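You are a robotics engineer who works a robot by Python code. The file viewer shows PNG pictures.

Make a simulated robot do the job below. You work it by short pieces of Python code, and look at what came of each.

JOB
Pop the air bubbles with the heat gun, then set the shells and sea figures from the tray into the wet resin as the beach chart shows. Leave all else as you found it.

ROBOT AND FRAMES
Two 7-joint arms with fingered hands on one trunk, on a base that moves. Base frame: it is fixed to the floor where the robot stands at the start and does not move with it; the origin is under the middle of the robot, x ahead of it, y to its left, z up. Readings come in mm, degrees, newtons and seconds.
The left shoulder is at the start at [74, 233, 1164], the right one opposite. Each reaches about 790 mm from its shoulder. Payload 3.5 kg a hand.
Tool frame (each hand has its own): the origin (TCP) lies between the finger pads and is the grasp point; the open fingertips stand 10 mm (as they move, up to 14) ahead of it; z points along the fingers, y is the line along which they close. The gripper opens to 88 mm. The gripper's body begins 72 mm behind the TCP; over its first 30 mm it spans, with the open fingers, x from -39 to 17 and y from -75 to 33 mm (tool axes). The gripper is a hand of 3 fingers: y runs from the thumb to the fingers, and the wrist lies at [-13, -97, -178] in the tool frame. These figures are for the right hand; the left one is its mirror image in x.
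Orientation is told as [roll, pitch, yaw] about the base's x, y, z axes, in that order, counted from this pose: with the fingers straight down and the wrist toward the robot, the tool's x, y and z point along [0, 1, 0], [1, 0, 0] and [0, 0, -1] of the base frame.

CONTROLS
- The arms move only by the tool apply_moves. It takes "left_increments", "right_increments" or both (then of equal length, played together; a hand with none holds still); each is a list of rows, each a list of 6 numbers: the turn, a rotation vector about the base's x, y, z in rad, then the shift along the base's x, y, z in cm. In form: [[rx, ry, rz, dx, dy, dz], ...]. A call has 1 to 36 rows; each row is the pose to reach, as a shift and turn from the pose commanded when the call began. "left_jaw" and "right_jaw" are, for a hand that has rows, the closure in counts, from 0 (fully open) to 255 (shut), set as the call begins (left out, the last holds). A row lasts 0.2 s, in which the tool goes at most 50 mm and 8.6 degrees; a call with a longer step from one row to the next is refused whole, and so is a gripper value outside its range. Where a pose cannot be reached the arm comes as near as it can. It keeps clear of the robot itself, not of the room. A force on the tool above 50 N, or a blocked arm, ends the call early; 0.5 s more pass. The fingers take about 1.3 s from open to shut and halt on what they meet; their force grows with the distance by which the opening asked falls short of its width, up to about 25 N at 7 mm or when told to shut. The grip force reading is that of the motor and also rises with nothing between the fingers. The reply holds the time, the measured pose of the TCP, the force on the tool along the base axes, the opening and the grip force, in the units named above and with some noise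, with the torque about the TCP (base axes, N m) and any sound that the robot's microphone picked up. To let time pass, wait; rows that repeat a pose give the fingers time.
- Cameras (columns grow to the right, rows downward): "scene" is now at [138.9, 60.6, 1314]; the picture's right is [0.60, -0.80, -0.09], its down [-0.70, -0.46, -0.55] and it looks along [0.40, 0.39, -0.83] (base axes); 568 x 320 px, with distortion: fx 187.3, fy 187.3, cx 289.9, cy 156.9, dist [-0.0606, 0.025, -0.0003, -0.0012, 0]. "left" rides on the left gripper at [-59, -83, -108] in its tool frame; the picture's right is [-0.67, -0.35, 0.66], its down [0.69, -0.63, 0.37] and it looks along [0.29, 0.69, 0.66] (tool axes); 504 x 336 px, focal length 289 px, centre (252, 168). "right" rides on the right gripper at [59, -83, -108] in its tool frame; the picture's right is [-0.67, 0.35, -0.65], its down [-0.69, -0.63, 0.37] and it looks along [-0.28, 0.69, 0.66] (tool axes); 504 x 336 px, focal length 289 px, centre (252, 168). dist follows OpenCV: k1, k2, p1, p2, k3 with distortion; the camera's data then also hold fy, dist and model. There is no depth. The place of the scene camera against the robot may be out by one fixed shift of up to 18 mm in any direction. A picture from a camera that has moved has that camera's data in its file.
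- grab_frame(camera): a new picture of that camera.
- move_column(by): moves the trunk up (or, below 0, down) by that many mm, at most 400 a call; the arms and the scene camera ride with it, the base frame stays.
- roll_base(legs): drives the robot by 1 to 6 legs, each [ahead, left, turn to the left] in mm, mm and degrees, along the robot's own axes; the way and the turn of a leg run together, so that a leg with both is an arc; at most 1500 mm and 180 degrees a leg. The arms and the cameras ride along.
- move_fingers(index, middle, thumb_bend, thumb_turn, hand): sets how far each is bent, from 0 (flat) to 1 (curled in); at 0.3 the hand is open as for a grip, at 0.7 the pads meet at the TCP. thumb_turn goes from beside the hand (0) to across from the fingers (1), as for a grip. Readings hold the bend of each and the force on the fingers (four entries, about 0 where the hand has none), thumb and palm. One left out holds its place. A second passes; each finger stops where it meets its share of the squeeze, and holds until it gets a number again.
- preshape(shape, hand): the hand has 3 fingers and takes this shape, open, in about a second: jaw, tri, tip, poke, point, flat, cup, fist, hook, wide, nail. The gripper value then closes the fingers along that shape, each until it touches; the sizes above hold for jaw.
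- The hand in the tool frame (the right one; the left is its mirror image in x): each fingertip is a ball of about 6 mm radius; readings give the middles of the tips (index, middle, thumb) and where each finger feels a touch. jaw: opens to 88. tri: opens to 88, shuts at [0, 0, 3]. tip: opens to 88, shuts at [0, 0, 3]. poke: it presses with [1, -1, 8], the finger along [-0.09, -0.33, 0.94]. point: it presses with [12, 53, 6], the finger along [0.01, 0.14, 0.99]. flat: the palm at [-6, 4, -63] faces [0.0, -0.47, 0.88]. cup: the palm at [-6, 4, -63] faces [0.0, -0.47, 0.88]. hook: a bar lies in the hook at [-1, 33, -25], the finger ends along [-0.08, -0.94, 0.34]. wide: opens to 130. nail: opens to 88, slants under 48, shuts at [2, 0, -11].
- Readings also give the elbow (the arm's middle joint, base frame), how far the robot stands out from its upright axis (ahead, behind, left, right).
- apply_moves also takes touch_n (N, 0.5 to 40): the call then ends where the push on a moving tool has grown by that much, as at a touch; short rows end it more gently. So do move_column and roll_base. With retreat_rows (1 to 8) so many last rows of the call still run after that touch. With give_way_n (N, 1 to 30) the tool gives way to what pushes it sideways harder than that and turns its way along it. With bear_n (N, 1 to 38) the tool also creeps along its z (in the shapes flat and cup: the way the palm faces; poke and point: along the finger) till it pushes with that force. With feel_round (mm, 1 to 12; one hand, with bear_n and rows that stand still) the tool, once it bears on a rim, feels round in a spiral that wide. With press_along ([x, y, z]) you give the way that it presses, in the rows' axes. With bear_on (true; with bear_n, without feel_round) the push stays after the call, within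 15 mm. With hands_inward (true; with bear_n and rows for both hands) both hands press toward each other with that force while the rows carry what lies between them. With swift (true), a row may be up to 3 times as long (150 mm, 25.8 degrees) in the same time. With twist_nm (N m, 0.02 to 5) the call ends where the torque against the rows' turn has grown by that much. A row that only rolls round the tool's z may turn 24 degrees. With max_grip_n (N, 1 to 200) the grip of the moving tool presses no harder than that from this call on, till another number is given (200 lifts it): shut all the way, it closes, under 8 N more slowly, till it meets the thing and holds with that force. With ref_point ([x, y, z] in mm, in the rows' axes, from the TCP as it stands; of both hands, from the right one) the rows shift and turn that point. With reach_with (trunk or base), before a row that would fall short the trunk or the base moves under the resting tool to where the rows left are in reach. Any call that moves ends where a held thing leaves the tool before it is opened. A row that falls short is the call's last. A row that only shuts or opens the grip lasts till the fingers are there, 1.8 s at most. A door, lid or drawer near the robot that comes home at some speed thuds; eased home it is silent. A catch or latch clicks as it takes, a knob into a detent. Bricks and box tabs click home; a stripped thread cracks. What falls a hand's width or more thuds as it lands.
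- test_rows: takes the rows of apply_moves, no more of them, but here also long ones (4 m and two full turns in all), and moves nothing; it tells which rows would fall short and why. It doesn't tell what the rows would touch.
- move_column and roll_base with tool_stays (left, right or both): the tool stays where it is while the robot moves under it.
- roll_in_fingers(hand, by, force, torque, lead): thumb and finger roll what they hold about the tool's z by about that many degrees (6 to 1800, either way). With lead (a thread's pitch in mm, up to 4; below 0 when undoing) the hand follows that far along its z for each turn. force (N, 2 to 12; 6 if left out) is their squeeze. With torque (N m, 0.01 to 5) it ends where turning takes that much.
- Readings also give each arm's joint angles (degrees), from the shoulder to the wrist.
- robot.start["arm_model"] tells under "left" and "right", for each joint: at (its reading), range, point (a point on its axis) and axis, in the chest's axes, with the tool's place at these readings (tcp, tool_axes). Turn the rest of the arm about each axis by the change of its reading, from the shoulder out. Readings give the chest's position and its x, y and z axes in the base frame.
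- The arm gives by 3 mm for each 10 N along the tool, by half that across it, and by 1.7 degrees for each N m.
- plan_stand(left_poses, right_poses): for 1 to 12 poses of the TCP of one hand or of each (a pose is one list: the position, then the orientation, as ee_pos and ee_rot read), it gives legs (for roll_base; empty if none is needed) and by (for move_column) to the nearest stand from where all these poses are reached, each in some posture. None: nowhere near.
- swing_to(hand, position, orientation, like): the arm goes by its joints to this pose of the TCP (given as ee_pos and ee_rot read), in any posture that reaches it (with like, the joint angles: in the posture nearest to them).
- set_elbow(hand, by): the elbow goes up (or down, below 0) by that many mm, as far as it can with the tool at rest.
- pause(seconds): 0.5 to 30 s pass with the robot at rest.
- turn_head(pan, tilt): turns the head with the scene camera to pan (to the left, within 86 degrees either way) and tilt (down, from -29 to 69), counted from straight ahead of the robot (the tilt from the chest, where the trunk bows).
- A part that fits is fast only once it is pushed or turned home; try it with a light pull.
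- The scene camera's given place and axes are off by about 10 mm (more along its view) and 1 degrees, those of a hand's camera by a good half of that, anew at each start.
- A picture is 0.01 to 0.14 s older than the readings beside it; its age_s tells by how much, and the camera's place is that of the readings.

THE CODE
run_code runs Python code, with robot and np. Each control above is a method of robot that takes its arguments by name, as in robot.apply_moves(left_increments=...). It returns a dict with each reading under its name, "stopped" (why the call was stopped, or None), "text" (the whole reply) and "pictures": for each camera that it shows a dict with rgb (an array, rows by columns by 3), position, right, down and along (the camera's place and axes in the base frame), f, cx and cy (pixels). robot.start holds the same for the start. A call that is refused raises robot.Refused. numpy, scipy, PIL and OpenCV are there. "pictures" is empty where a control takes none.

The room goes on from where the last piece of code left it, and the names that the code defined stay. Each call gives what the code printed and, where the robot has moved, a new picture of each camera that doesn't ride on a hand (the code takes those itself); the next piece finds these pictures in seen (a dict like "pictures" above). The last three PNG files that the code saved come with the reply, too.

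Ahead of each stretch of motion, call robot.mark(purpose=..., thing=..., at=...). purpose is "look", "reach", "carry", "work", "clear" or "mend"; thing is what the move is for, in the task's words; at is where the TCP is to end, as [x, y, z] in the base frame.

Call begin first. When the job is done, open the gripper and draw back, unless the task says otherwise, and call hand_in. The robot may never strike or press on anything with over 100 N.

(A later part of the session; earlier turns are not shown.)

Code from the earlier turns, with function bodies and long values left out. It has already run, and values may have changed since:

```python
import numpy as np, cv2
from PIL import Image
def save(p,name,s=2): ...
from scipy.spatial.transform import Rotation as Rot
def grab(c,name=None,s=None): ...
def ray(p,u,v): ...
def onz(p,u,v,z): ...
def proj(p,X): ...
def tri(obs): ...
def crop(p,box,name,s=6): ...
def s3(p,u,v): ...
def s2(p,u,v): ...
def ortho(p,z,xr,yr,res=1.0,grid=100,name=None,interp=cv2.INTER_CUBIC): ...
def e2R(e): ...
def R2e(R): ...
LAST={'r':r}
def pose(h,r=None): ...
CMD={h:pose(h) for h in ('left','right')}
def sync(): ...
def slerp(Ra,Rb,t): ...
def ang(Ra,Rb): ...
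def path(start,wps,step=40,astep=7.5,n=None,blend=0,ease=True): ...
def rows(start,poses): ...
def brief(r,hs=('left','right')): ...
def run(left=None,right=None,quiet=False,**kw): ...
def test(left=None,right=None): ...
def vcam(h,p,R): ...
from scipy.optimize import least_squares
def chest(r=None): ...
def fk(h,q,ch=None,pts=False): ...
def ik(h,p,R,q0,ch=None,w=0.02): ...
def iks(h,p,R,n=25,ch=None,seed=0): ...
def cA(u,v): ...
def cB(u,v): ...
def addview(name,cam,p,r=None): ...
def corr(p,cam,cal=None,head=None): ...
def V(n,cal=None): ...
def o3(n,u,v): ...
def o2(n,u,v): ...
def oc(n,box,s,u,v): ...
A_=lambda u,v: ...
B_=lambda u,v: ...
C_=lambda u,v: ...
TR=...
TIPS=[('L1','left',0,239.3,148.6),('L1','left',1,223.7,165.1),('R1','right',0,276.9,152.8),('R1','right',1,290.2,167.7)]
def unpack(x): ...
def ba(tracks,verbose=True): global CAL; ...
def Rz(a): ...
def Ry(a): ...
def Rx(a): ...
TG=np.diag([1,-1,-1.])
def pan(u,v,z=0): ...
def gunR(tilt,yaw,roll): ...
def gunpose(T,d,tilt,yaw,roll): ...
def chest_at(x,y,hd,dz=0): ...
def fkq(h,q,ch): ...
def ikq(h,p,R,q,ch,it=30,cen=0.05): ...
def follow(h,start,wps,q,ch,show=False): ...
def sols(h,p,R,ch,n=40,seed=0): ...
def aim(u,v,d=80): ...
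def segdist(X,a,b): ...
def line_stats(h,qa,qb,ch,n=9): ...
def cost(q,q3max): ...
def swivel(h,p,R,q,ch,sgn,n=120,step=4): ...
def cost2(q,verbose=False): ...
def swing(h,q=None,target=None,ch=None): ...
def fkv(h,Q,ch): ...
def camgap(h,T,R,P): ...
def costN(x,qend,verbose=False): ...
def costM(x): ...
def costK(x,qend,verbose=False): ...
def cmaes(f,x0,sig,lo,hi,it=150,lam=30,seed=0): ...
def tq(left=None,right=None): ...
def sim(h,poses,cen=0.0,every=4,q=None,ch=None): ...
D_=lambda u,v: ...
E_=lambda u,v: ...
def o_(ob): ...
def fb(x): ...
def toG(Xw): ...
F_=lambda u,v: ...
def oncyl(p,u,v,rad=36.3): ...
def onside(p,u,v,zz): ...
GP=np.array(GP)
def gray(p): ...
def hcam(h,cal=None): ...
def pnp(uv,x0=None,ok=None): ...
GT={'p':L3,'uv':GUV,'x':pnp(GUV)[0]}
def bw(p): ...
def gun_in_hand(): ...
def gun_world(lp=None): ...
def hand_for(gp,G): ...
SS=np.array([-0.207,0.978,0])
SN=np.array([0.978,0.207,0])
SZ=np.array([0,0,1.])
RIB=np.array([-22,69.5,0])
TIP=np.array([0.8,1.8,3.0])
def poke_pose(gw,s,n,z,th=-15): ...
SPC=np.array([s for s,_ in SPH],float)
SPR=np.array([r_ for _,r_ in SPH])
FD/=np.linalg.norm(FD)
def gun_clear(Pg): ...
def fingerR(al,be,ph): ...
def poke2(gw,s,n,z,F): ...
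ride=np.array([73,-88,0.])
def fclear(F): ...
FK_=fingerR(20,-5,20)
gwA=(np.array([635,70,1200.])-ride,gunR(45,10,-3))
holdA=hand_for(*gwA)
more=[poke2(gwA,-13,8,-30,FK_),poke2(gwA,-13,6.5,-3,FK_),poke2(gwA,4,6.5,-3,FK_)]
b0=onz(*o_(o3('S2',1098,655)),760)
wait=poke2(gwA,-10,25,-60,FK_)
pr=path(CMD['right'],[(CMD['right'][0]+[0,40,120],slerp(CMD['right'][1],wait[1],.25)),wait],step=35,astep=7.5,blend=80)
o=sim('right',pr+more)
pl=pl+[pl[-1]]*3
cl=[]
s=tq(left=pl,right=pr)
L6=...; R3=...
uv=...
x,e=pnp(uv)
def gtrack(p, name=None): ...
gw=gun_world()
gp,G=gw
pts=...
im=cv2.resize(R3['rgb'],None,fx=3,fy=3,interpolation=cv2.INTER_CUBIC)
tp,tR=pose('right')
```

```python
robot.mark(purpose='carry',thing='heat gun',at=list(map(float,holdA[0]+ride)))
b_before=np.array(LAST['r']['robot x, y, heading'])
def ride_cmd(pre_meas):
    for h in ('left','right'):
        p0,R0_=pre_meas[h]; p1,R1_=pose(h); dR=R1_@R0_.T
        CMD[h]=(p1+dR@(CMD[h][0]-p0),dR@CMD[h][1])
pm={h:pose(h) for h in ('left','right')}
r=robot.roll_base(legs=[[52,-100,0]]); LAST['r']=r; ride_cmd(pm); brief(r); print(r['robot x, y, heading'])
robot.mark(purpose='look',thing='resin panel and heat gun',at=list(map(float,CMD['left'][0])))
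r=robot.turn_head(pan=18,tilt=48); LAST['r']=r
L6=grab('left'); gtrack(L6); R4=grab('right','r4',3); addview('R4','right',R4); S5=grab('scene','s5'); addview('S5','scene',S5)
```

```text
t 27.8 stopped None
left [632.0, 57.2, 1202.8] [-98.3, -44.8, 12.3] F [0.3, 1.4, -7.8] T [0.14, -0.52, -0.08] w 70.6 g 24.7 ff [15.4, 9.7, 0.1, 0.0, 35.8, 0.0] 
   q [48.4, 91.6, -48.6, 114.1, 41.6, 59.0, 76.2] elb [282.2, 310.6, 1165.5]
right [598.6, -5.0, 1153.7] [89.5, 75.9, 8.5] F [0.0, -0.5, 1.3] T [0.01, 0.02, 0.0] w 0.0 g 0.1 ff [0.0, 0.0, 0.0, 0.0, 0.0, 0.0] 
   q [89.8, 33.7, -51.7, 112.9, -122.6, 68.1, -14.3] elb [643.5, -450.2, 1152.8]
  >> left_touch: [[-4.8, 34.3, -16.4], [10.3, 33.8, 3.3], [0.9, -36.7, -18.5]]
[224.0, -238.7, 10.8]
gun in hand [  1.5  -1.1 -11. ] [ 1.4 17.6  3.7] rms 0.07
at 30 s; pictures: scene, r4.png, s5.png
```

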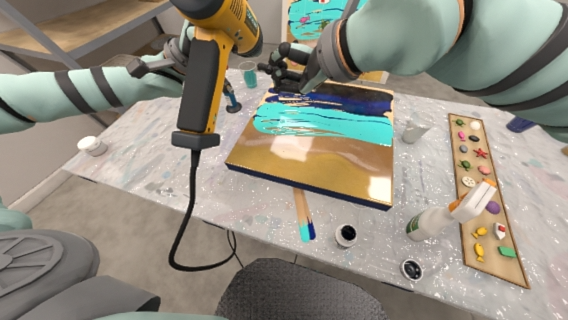

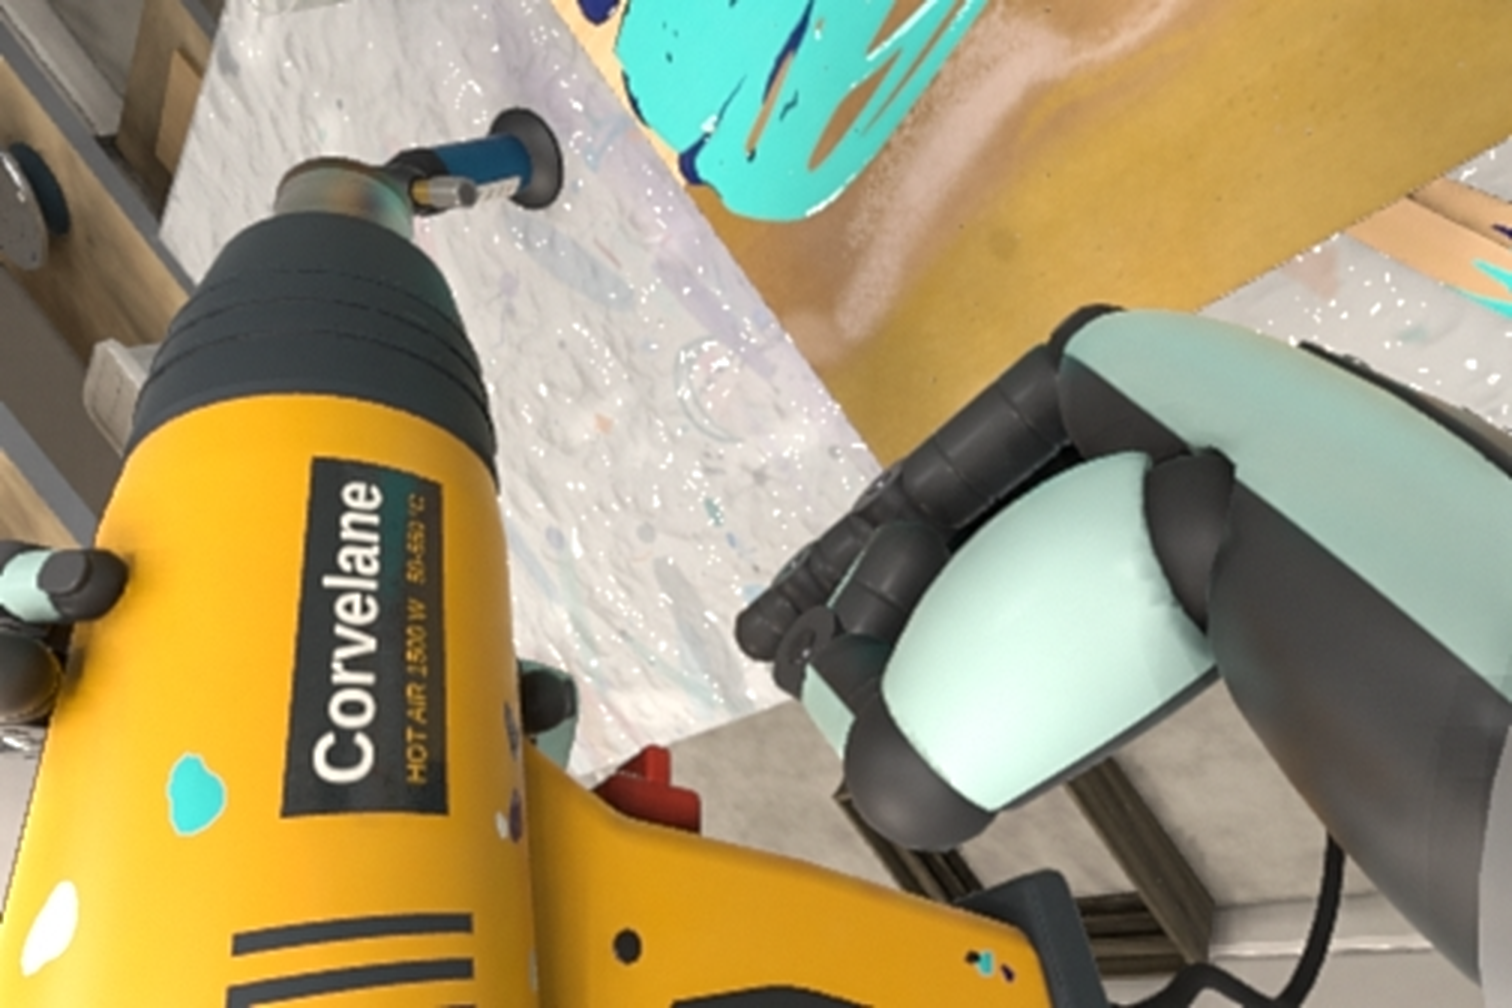

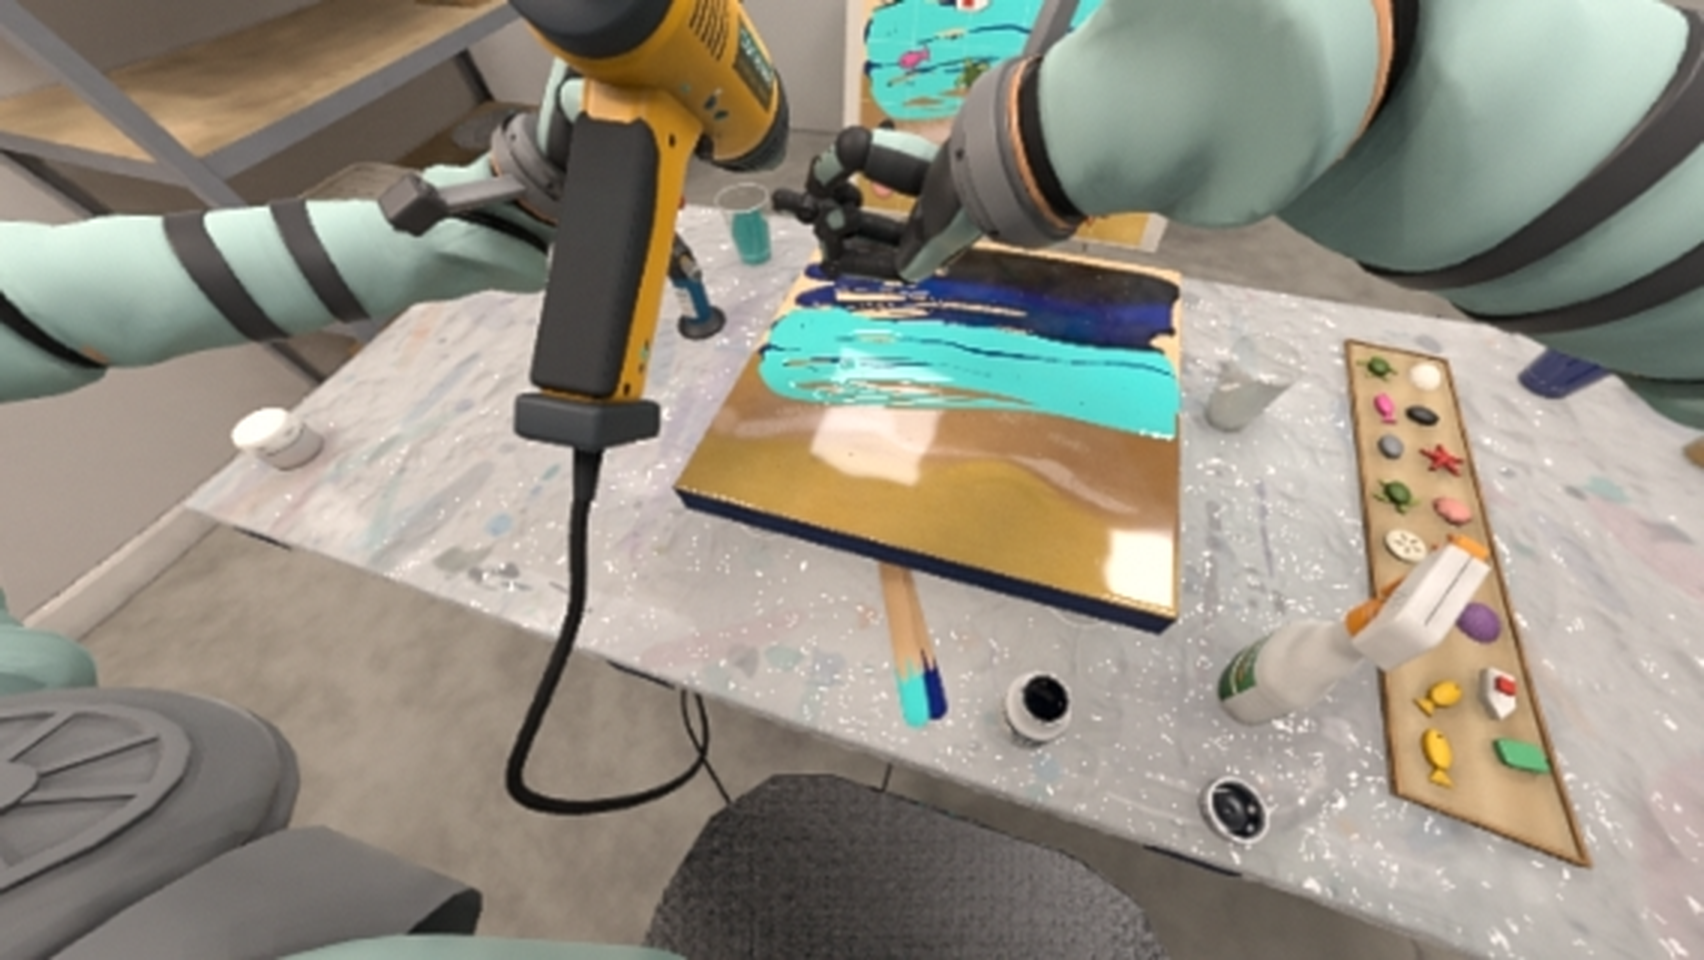

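```python
def avg(cam,n=12):
    rs=[robot.grab_frame(camera=cam) for i in range(n)]; ps=[r_['pictures'][cam] for r_ in rs]
    p=dict(ps[-1]); p['f32']=np.mean([q['rgb'].astype(np.float32) for q in ps],0); p['rgb']=np.clip(p['f32']+.5,0,255).astype(np.uint8)
    for k in ('position','right','down','along'): p[k]=np.mean([q[k] for q in ps],0)
    p['noise']=float(np.std(ps[0]['rgb'].astype(float)-ps[-1]['rgb'])/1.414); return p
R4a=avg('right'); S5a=avg('scene'); print(R4a['noise'],S5a['noise'],robot.grab_frame(camera='left')['text'][:200])
def enh(p,box,name,s=5,gain=5):
    f=p['f32'] if 'f32' in p else p['rgb'].astype(np.float32)
    m=cv2.medianBlur(f.astype(np.float32),5); e=np.clip(m*0.8+(f-m)*gain,0,255).astype(np.uint8)
    im=Image.fromarray(e).crop(box); im.resize((im.width*s,im.height*s),Image.BICUBIC).save(name)
enh(R4a,(180,0,504,170),'a.png',5,4); crop(R4a,(180,0,504,170),'b.png',5); enh(S5a,(220,75,400,215),'c.png',8,4)
```

```text
3.0329319540016773 0.7798804175135994 taken
at 30 s; pictures: a.png, b.png, c.png
```

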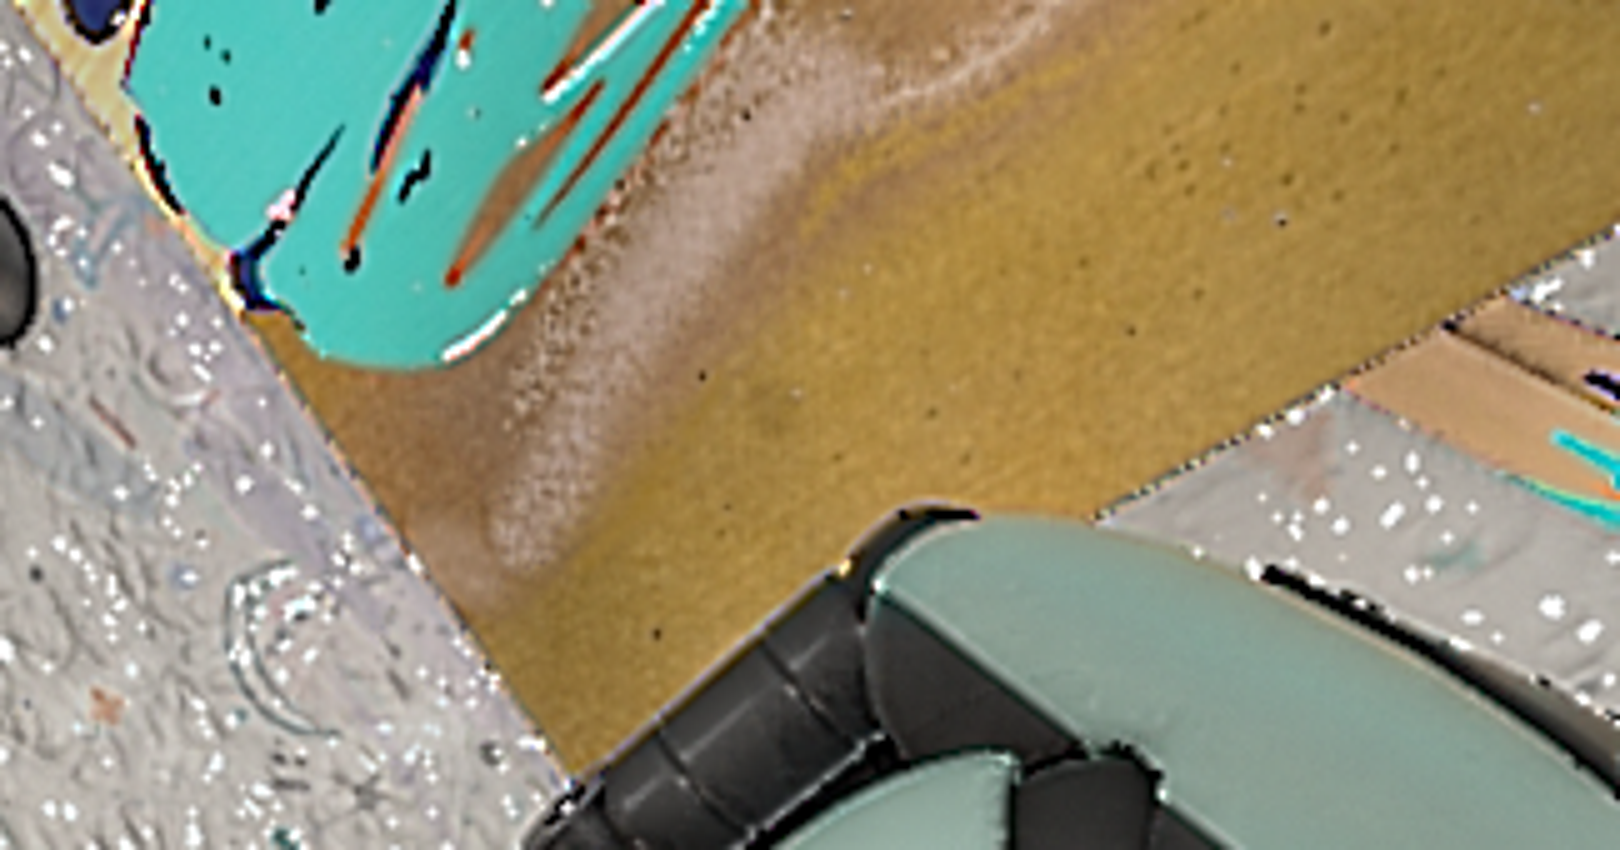

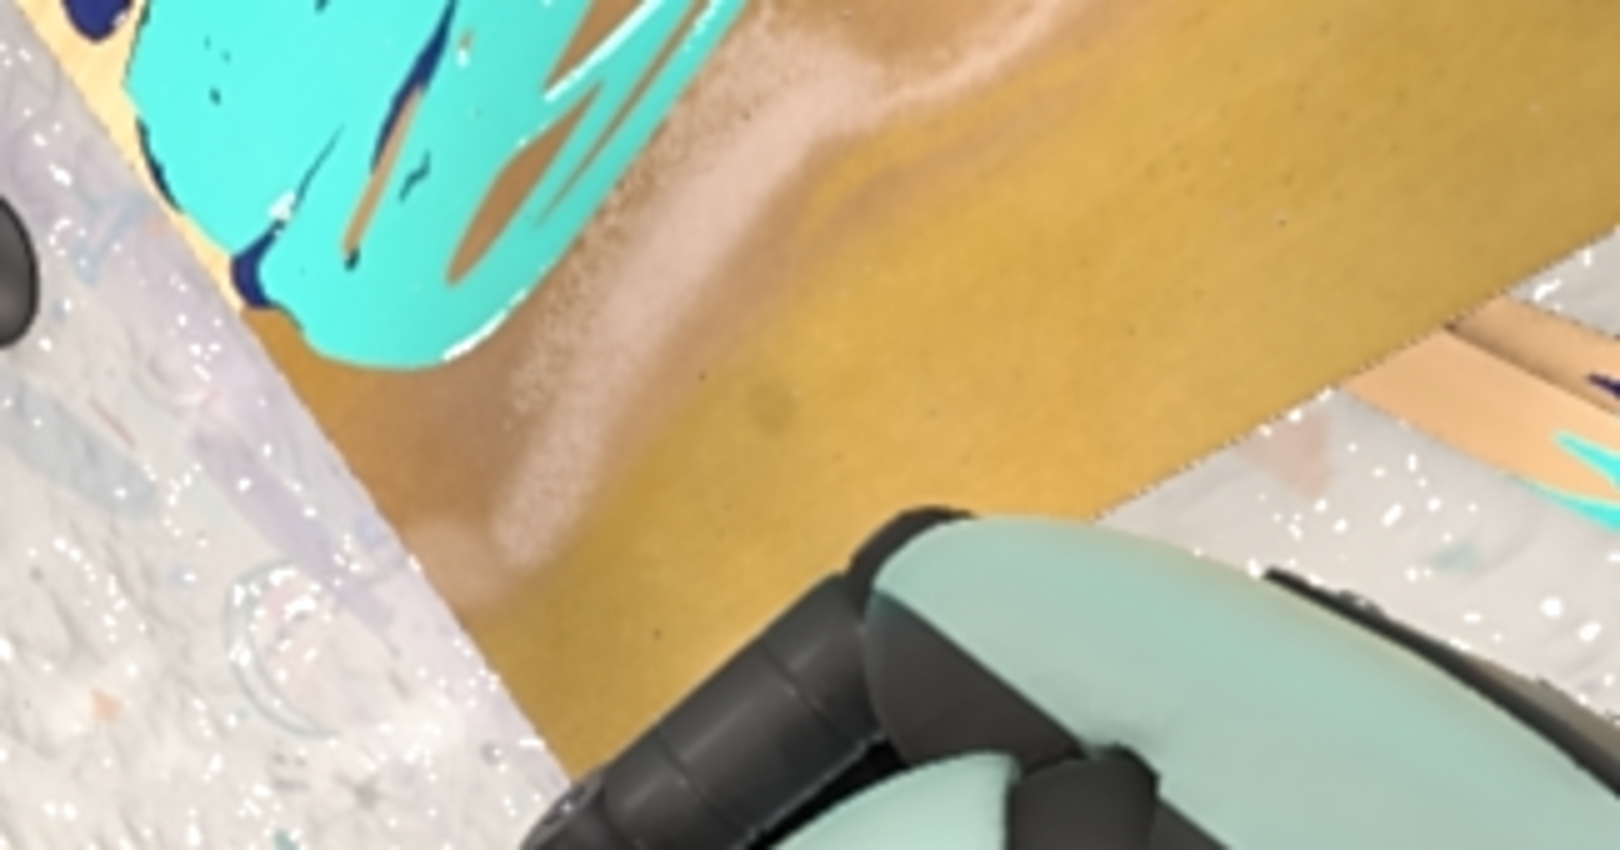

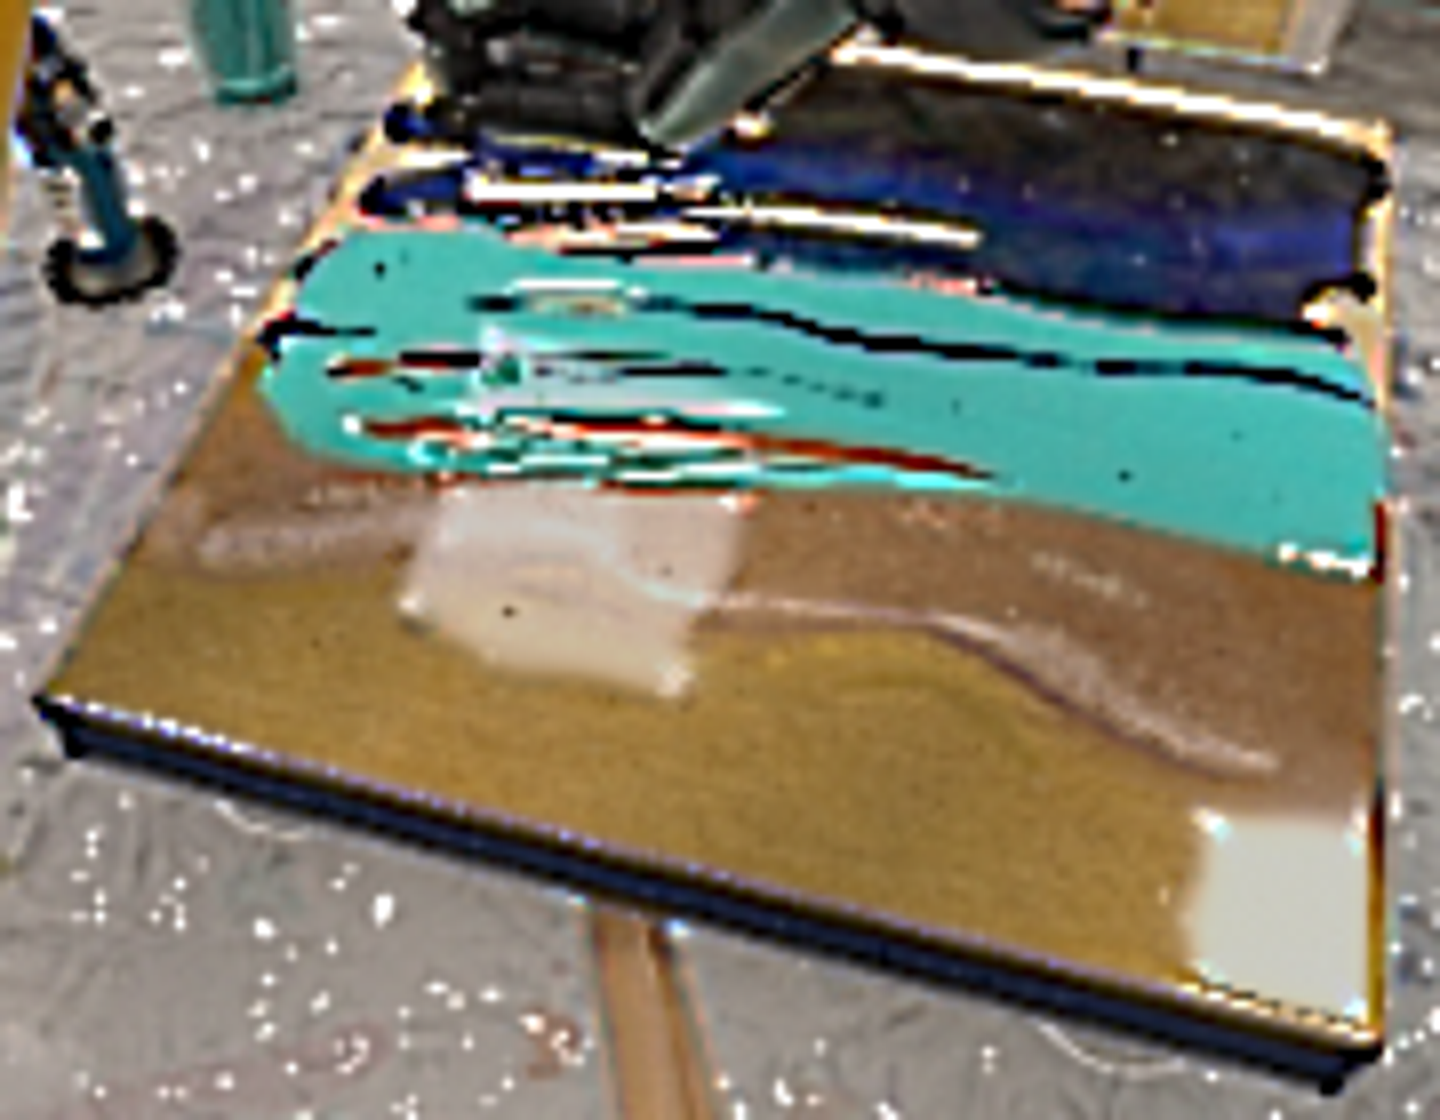

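```python
H_=lambda u,v:o3('R4',u,v); I_=lambda u,v:o3('R3',u,v)
TIPS.append(('R4','right',0,*H_(768,627)[1:]))
TR[10]+= [H_(713,512),I_(754,402)]; TR[11]+=[H_(603,424),I_(631,308)]; TR[12]+=[H_(646,532),I_(677,434)]
TR[21]+=[I_(987,302),o3('S5',675,488)]; TR[32]+=[H_(1320,272)]; TR[33]+=[I_(1410,247)]; TR[34]+=[o3('S5',1180,615)]; TR[16]+=[o3('S5',685,507)]
TR[23]+=[o3('S5',1521,755)]; TR[24]+=[o3('S5',1235,808)]; TR[30]+=[o3('S5',1589,865)]; TR[31]+=[o3('S5',1392,793)]
TR.append([o3('S0',1577,231),o3('S1',866,301),o3('S5',1182,271),o2('R0',785,165)])
X=ba(TR)
for i in (10,11,12,16,21,22,23,24,30,31,32,33,34,35): print(i,X[i].round(1),[ (n,round(float(np.linalg.norm(proj(V(n),X[i])[0]-[u,v])),1)) for n,u,v in TR[i]])
GR=np.array([[24.6,-10.8,-34.7],[24.6,10.8,-34.7],[-38,-10.8,-34.7],[-38,10.8,-34.7],[-55.1,50.3,-17.9],[-51.3,14.7,-33.2],[-53.6,14.7,-33.2],[-51.3,-14.7,-33.2],[-53.6,-14.7,-33.2],[-24.6,79.7,-7.5]])
uvR=np.array([H_(u,v)[1:] for u,v in [(313,457),(442,482),(282,815),(447,814),(627,946),(472,913),(472,932),(232,935),(232,956),(699,795)]])
gp,G=gun_world()
def f(x): return np.r_[(proj(V('R4'),GR@(G@Rot.from_rotvec(np.radians(x[3:])).as_matrix()).T+gp+G@x[:3])-uvR).ravel()/0.6,x[:3]/2.5,x[3:]/1.2]
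s=least_squares(f,np.zeros(6)); print(s.x.round(1),s.fun.round(1))
gwR=(gp+G@s.x[:3],G@Rot.from_rotvec(np.radians(s.x[3:])).as_matrix())
print('rib by left cam',gp+G@RIB,'by right cam',gwR[0]+gwR[1]@RIB,'diff in gun axes',G.T@(gwR[0]+gwR[1]@RIB-gp-G@RIB))
print('cmd-meas right',CMD['right'][0]-pose('right')[0],'left',CMD['left'][0]-pose('left')[0])
tp,tR=pose('right'); F_now=gwR[1].T@tR; print('finger dir in gun (s,n,z)',np.array([SS,SN,SZ])@F_now@FD,'clear',fclear(F_now),'tip',np.array([SS,SN,SZ])@(gwR[1].T@(tp+tR@TIP-gwR[0])-RIB))
T=np.array(LAST['r']['left_fingertips'])@pose('left')[1].T+pose('left')[0]; print('left tips in gun',((T-gp)@G).round(1))
```

```text
left [-2.74  2.19  7.14 -0.9   0.23 -0.37]
right [-4.01  3.87 -9.4   0.   -0.71 -0.04]
scene [ 4.53 -0.07 -0.14 -0.19  0.07  0.38]
shift [ 5.36 -1.62 -2.63]
tips [-2.2 -0.5  0.5 -0.6  0.5 -0.4  1.2 -0.8 -4.3  1.6] rms 0.61
10 [520.  374.5 758. ] [('L0', 0.7), ('L1', 0.5), ('S1', 0.2), ('S2', 0.3), ('R4', 0.2), ('R3', 0.9)]
11 [623.5 438.5 756.6] [('L0', 0.3), ('L1', 0.4), ('S1', 0.3), ('S2', 0.3), ('R4', 0.6), ('R3', 0.4)]
12 [521.4 458.5 758. ] [('L0', 1.0), ('L1', 0.8), ('S1', 0.8), ('R4', 0.2), ('R3', 0.7)]
16 [534.8 139.7 829.2] [('R0', 1.4), ('R1', 0.2), ('S0', 0.6), ('S1', 0.7), ('S2', 2.1), ('L2', 0.4), ('L3', 0.1), ('S5', 0.8)]
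21 [535.6 139.  868.4] [('S0', 0.7), ('S1', 0.3), ('S2', 0.5), ('R0', 1.2), ('L3', 0.7), ('R3', 0.2), ('S5', 0.4)]
22 [982.2 224.5 869. ] [('S0', 0.7), ('S1', 0.3), ('S2', 0.7)]
23 [ 683.5 -619.1  768.5] [('S1', 0.0), ('S2', 0.6), ('R0', 0.3), ('S5', 0.4)]
24 [ 529.2 -413.2  774.3] [('S1', 0.3), ('S2', 0.4), ('R0', 0.4), ('S5', 0.2)]
30 [ 625.7 -664.7  750.2] [('S1', 0.4), ('S2', 0.2), ('S5', 0.1)]
31 [ 603.9 -532.1  762.9] [('S1', 0.2), ('S2', 0.2), ('S5', 0.1)]
32 [541.  -60.1 759.2] [('R0', 0.5), ('R1', 0.7), ('L2', 0.9), ('R4', 1.6)]
33 [466.1  -8.2 756.5] [('R0', 0.8), ('R1', 0.7), ('L2', 1.0), ('R3', 0.8)]
34 [ 621.  -309.1  868.5] [('L2', 0.5), ('S2', 1.3), ('R1', 0.3), ('S5', 0.8)]
35 [1063.9 -226.6  869. ] [('S0', 0.8), ('S1', 0.3), ('S5', 1.1), ('R0', 2.5)]
[ 0.8  3.2 -2.3 -0.  -0.6  0.3] [ 0.3 -2.3 -2.3 -0.4  0.7  2.  -1.4  1.7  1.8  0.4 -1.6  0.7 -1.3 -0.2
  1.9 -1.2  0.7 -1.4  0.6  0.9  0.3  1.3 -0.9 -0.  -0.5  0.2]
rib by left cam [ 570.32985595   53.07794936 1161.99540948] by right cam [ 569.43228806   50.45193799 1159.05539933] diff in gun axes [ 0.46148529  3.0918623  -2.56371651]
cmd-meas right [0.34889774 1.58081909 1.54592958] left [1.24314252 0.86346725 0.35764053]
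finger dir in gun (s,n,z) [-0.09824222 -0.13404002  0.98608484] clear 0.7616407160018284 tip [ -9.70286062   6.26329273 -59.43228897]
left tips in gun [[ -6.9 -44.  -11.3]
 [  6.  -37.3 -16.2]
 [ -5.7  39.2 -14.4]]
at 30 s; pictures: none, as the robot has not moved
```

```python
gwS=(gp+G@np.array([0.5,1.6,-1.5]),gwR[1])
a1=poke2(gwS,-13.5,9,-26,FK_); a2=poke2(gwS,-13.5,6.8,-3,FK_); a3=poke2(gwS,3.5,6.8,-3,FK_)
p1=path(CMD['right'],[a1],step=20,astep=6); print(tq(right=p1+[a2,a3])); sim('right',p1+[a2,a3],every=3)
robot.mark(purpose='reach',thing='heat gun switch',at=list(map(float,a2[0])))
r=run(right=p1+path(a1,[a2],step=8))
brief(r,['left'])
L7=grab('left'); gtrack(L7,'a.png'); R5=grab('right','r5',3); addview('R5','right',R5)
```

```text
every row is in reach
2 [ 594.   23. 1158.] [  85.   28.  -50.  109. -122.   58.  -20.] 0 elb [ 642. -435. 1116.] wr [ 602. -170. 1220.]
5 [ 571.   46. 1154.] [  86.   25.  -53.  108. -126.   55.  -16.] 0 elb [ 639. -413. 1114.] wr [ 583. -148. 1210.]
t 32.6 stopped None
right [585.0, 48.9, 1163.1] [120.3, 70.4, 44.5] F [0.0, -0.1, -0.3] T [0.0, -0.03, 0.04] w 0.0 g 0.1 ff [0.9, 0.0, 0.0, 0.1, 0.1, 0.0] 
   q [86.4, 24.5, -51.1, 105.7, -123.2, 56.8, -19.6] elb [637.5, -410.7, 1116.1]
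  >> left_touch: [[-4.6, 33.9, -16.8], [9.4, 32.7, 4.0], [-1.0, -36.8, -17.7]]
  >> right_touch: [[0.8, -4.0, 2.4], -, -]
  >> right joints allow a turn about the tool's z of: [330.0, -30.0]
t 32.6 stopped None
left [631.8, 57.3, 1202.8] [-98.2, -44.8, 12.3] F [0.1, -0.5, -6.1] T [0.13, -0.51, -0.06] w 71.6 g 24.7 ff [16.3, 9.0, 0.0, 0.0, 34.6, 0.0] 
   q [48.5, 91.5, -48.7, 114.1, 41.6, 58.7, 76.4] elb [281.8, 310.0, 1166.4]
  >> left_touch: [[-4.6, 33.9, -16.8], [9.4, 32.7, 4.0], [-1.0, -36.8, -17.7]]
  >> right_touch: [[0.8, -4.0, 2.4], -, -]
  >> right joints allow a turn about the tool's z of: [330.0, -30.0]
gun in hand [  1.1  -1.6 -10.9] [ 2.4 15.8  3. ] rms 3.13
TRACK FAILED
at 33 s; pictures: scene, a.png, r5.png
```

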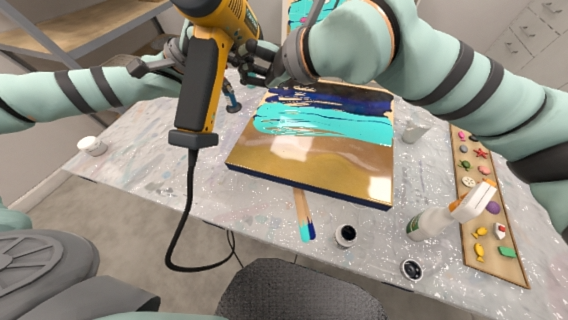

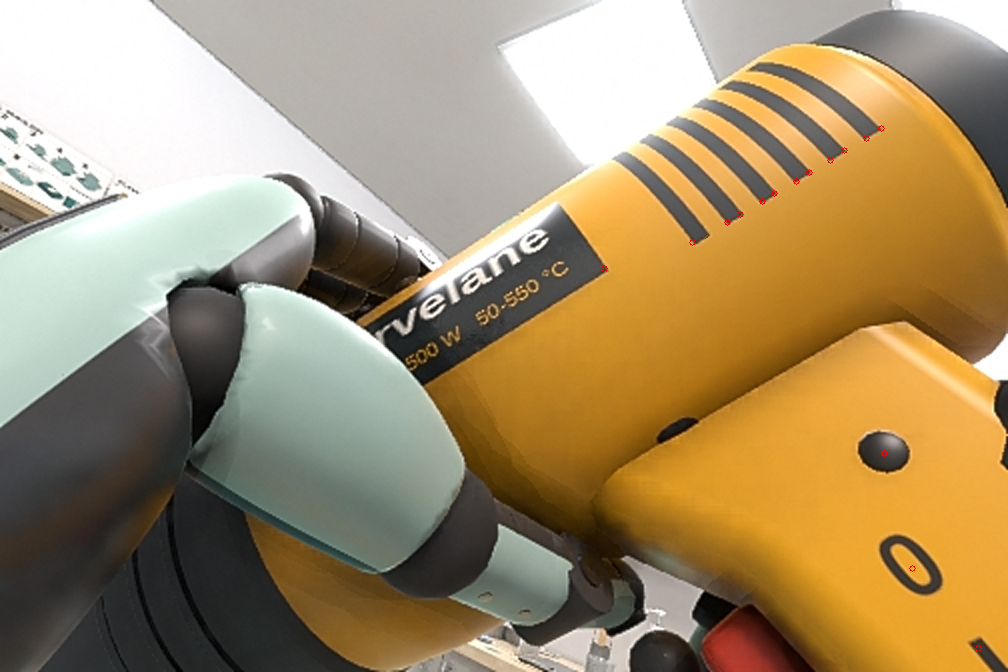

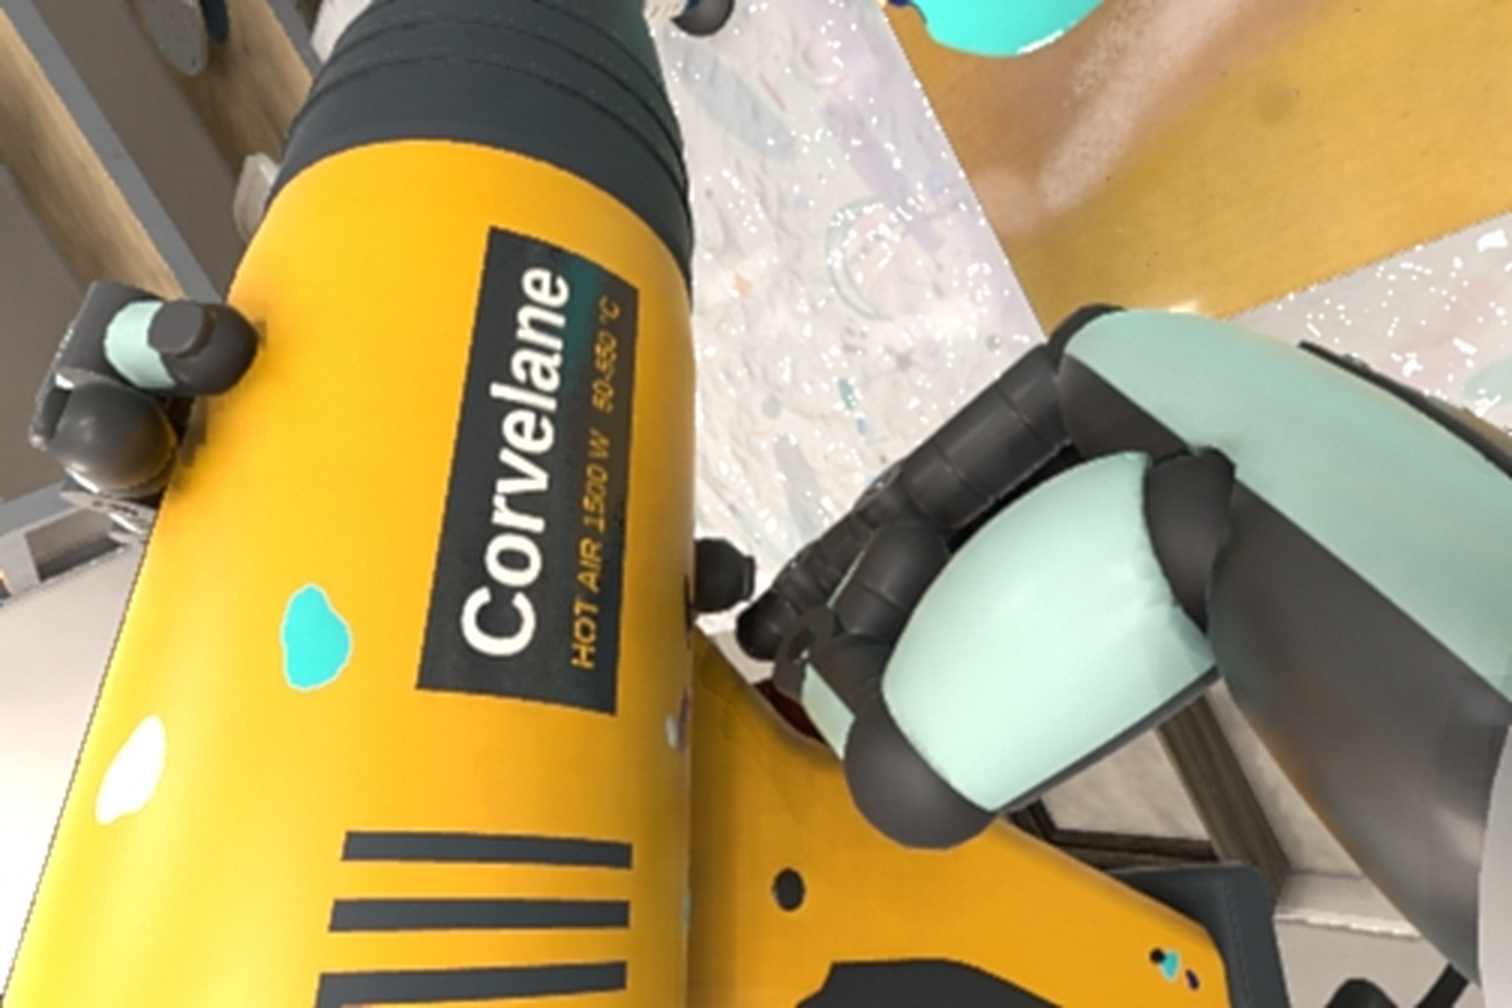

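```python
_pnp=pnp
def pnp(uv,x0=None,ok=None):
    ok=np.ones(len(uv),bool) if ok is None else ok.copy()
    x,e=_pnp(uv,x0,ok)
    d=np.linalg.norm(proj(hcam('left'),GP@(Rot.from_rotvec(x[3:]).as_matrix()@TG).T+x[:3])-uv,axis=1); ok2=ok&(d<2.5)
    if ok2.sum()>=10: return _pnp(uv,x,ok2)
    return x,e
gtrack(L7)
SNZ=np.array([SS,SN,SZ])
gp,G=gun_world(); tp,tR=pose('right')
print('tip by kinematics',SNZ@(G.T@(tp+tR@TIP-gp)-RIB))
cL=corr(L7,'left'); o,d=ray(cL,*o2('',665,666)[1:])
for t in (90,95,100,105,110): print(t,(SNZ@(G.T@(o+t*d-gp)-RIB)).round(1))
print('kin dist',np.linalg.norm(tp+tR@TIP-o))
uvR=np.array([o3('',u,v)[1:] for u,v in [(490,226),(638,288),(416,688),(615,715),(788,889),(632,843),(632,868),(346,831),(342,860)]])
def gun_by_right(c,uvR,idx=None):
    gp,G=gun_world(); P_=GR[:len(uvR)] if idx is None else GR[idx]
    def f(x): return np.r_[(proj(c,P_@(G@Rot.from_rotvec(np.radians(x[3:])).as_matrix()).T+gp+G@x[:3])-uvR).ravel()/0.6,x[:3]/2.5,x[3:]/1.2]
    s=least_squares(f,np.zeros(6)); print(s.x.round(1),np.abs(s.fun).max().round(1))
    return gp+G@s.x[:3],G@Rot.from_rotvec(np.radians(s.x[3:])).as_matrix()
g2=gun_by_right(V('R5'),uvR); o,d=ray(V('R5'),*H_(768,627)[1:]); tipv=o+d*np.linalg.norm(tp+tR@TIP-o)
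print('tip by right cam',SNZ@(g2[1].T@(tipv-g2[0])-RIB))
print('contact dir',SNZ@G.T@tR@(np.array([0.8,-4,2.4])-TIP))
crop(L7,(280,260,420,336),'a.png',10)
```

```text
gun in hand [  1.1  -1.5 -10.7] [ 2.3 15.8  2.8] rms 0.1
tip by kinematics [-12.31525003   9.40957437  -6.42212845]
90 [-8.   5.4 15.1]
95 [-9.2  6.  10.3]
100 [-10.4   6.6   5.5]
105 [-11.6   7.2   0.7]
110 [-12.8   7.8  -4.1]
kin dist 112.29607381409605
[ 1.7  1.8 -3.  -0.4 -0.9  0.4] 2.4
tip by right cam [-13.4342046    9.63321128  -4.06321981]
contact dir [-1.83984168 -5.46297981 -0.86524887]
at 33 s; pictures: a.png
```

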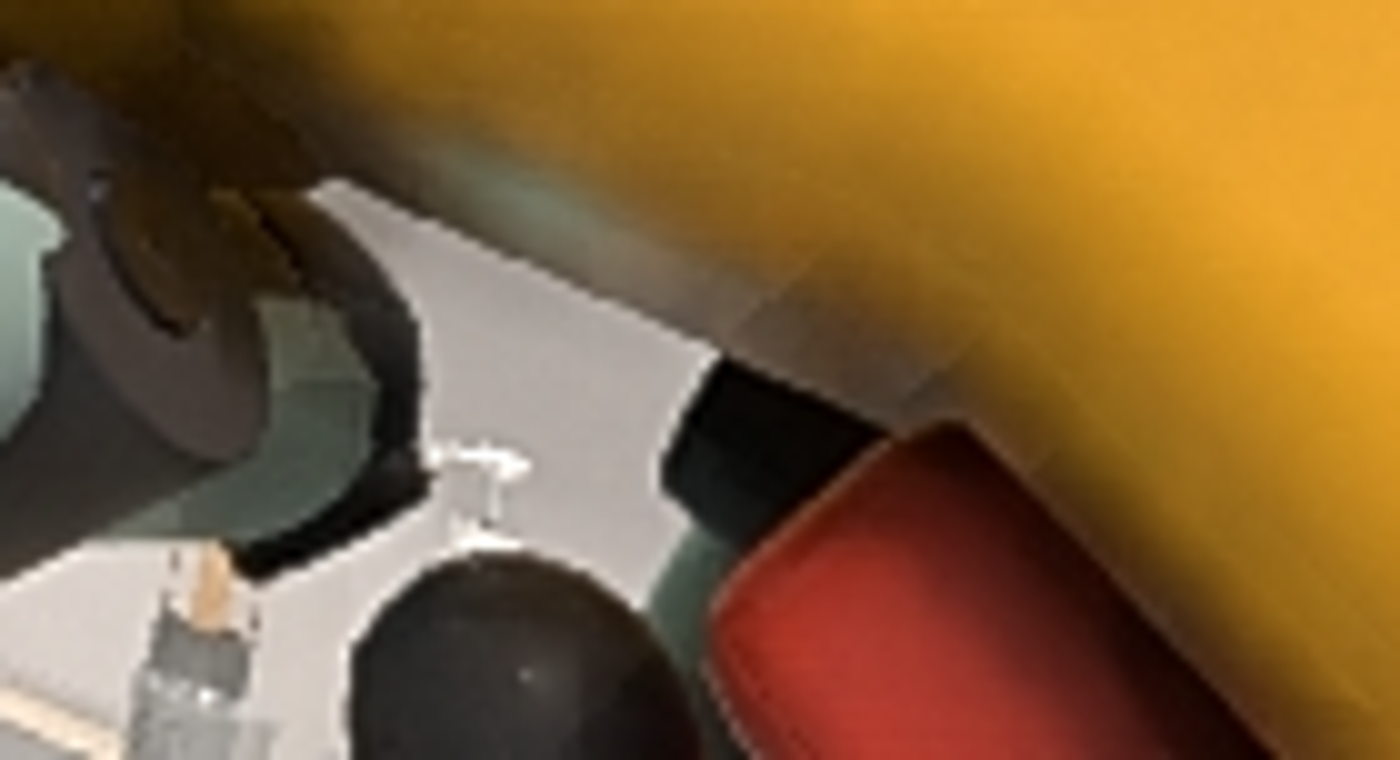

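```python
p0_,R0_=CMD['right']
tgt=(p0_+G@(16.5*SS+1.5*SZ),R0_)
robot.mark(purpose='work',thing='heat gun switch',at=list(map(float,tgt[0])))
r=run(right=path(CMD['right'],[tgt],step=4,ease=False))
brief(r,['left'])
L8=grab('left'); R6=grab('right','r6',2); S6=grab('scene')
gtrack(L8,'a.png')
```

```text
t 34.4 stopped None
right [572.3, 46.3, 1153.8] [120.3, 70.3, 44.5] F [2.5, -0.3, 1.5] T [0.01, 0.0, 0.01] w 0.0 g 0.0 ff [2.1, 0.1, 0.0, 0.1, 0.0, 0.1] 
   q [85.3, 24.2, -52.1, 108.4, -126.7, 56.8, -16.3] elb [638.4, -414.7, 1111.1]
  >> left_touch: [[-4.6, 33.4, -17.3], [9.2, 32.3, 3.0], [0.0, -36.2, -18.0]]
  >> right_touch: [[-2.4, 2.0, -1.8], -, -]
  >> right joints allow a turn about the tool's z of: [320.0, -30.0]
  >> heard: click
t 34.4 stopped None
left [631.6, 57.4, 1202.4] [-98.2, -44.7, 12.3] F [-1.0, 0.4, -8.2] T [0.18, -0.5, -0.08] w 70.6 g 24.9 ff [14.5, 8.8, 0.0, 0.0, 34.9, 0.0] 
   q [48.5, 91.5, -48.7, 114.1, 41.6, 58.7, 76.4] elb [282.1, 308.7, 1165.7]
  >> left_touch: [[-4.6, 33.4, -17.3], [9.2, 32.3, 3.0], [0.0, -36.2, -18.0]]
  >> right_touch: [[-2.4, 2.0, -1.8], -, -]
  >> right joints allow a turn about the tool's z of: [320.0, -30.0]
  >> heard: click
gun in hand [  1.3  -1.7 -10.9] [ 2.3 16.3  2.8] rms 0.03
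at 35 s; pictures: scene, r6.png, a.png
```

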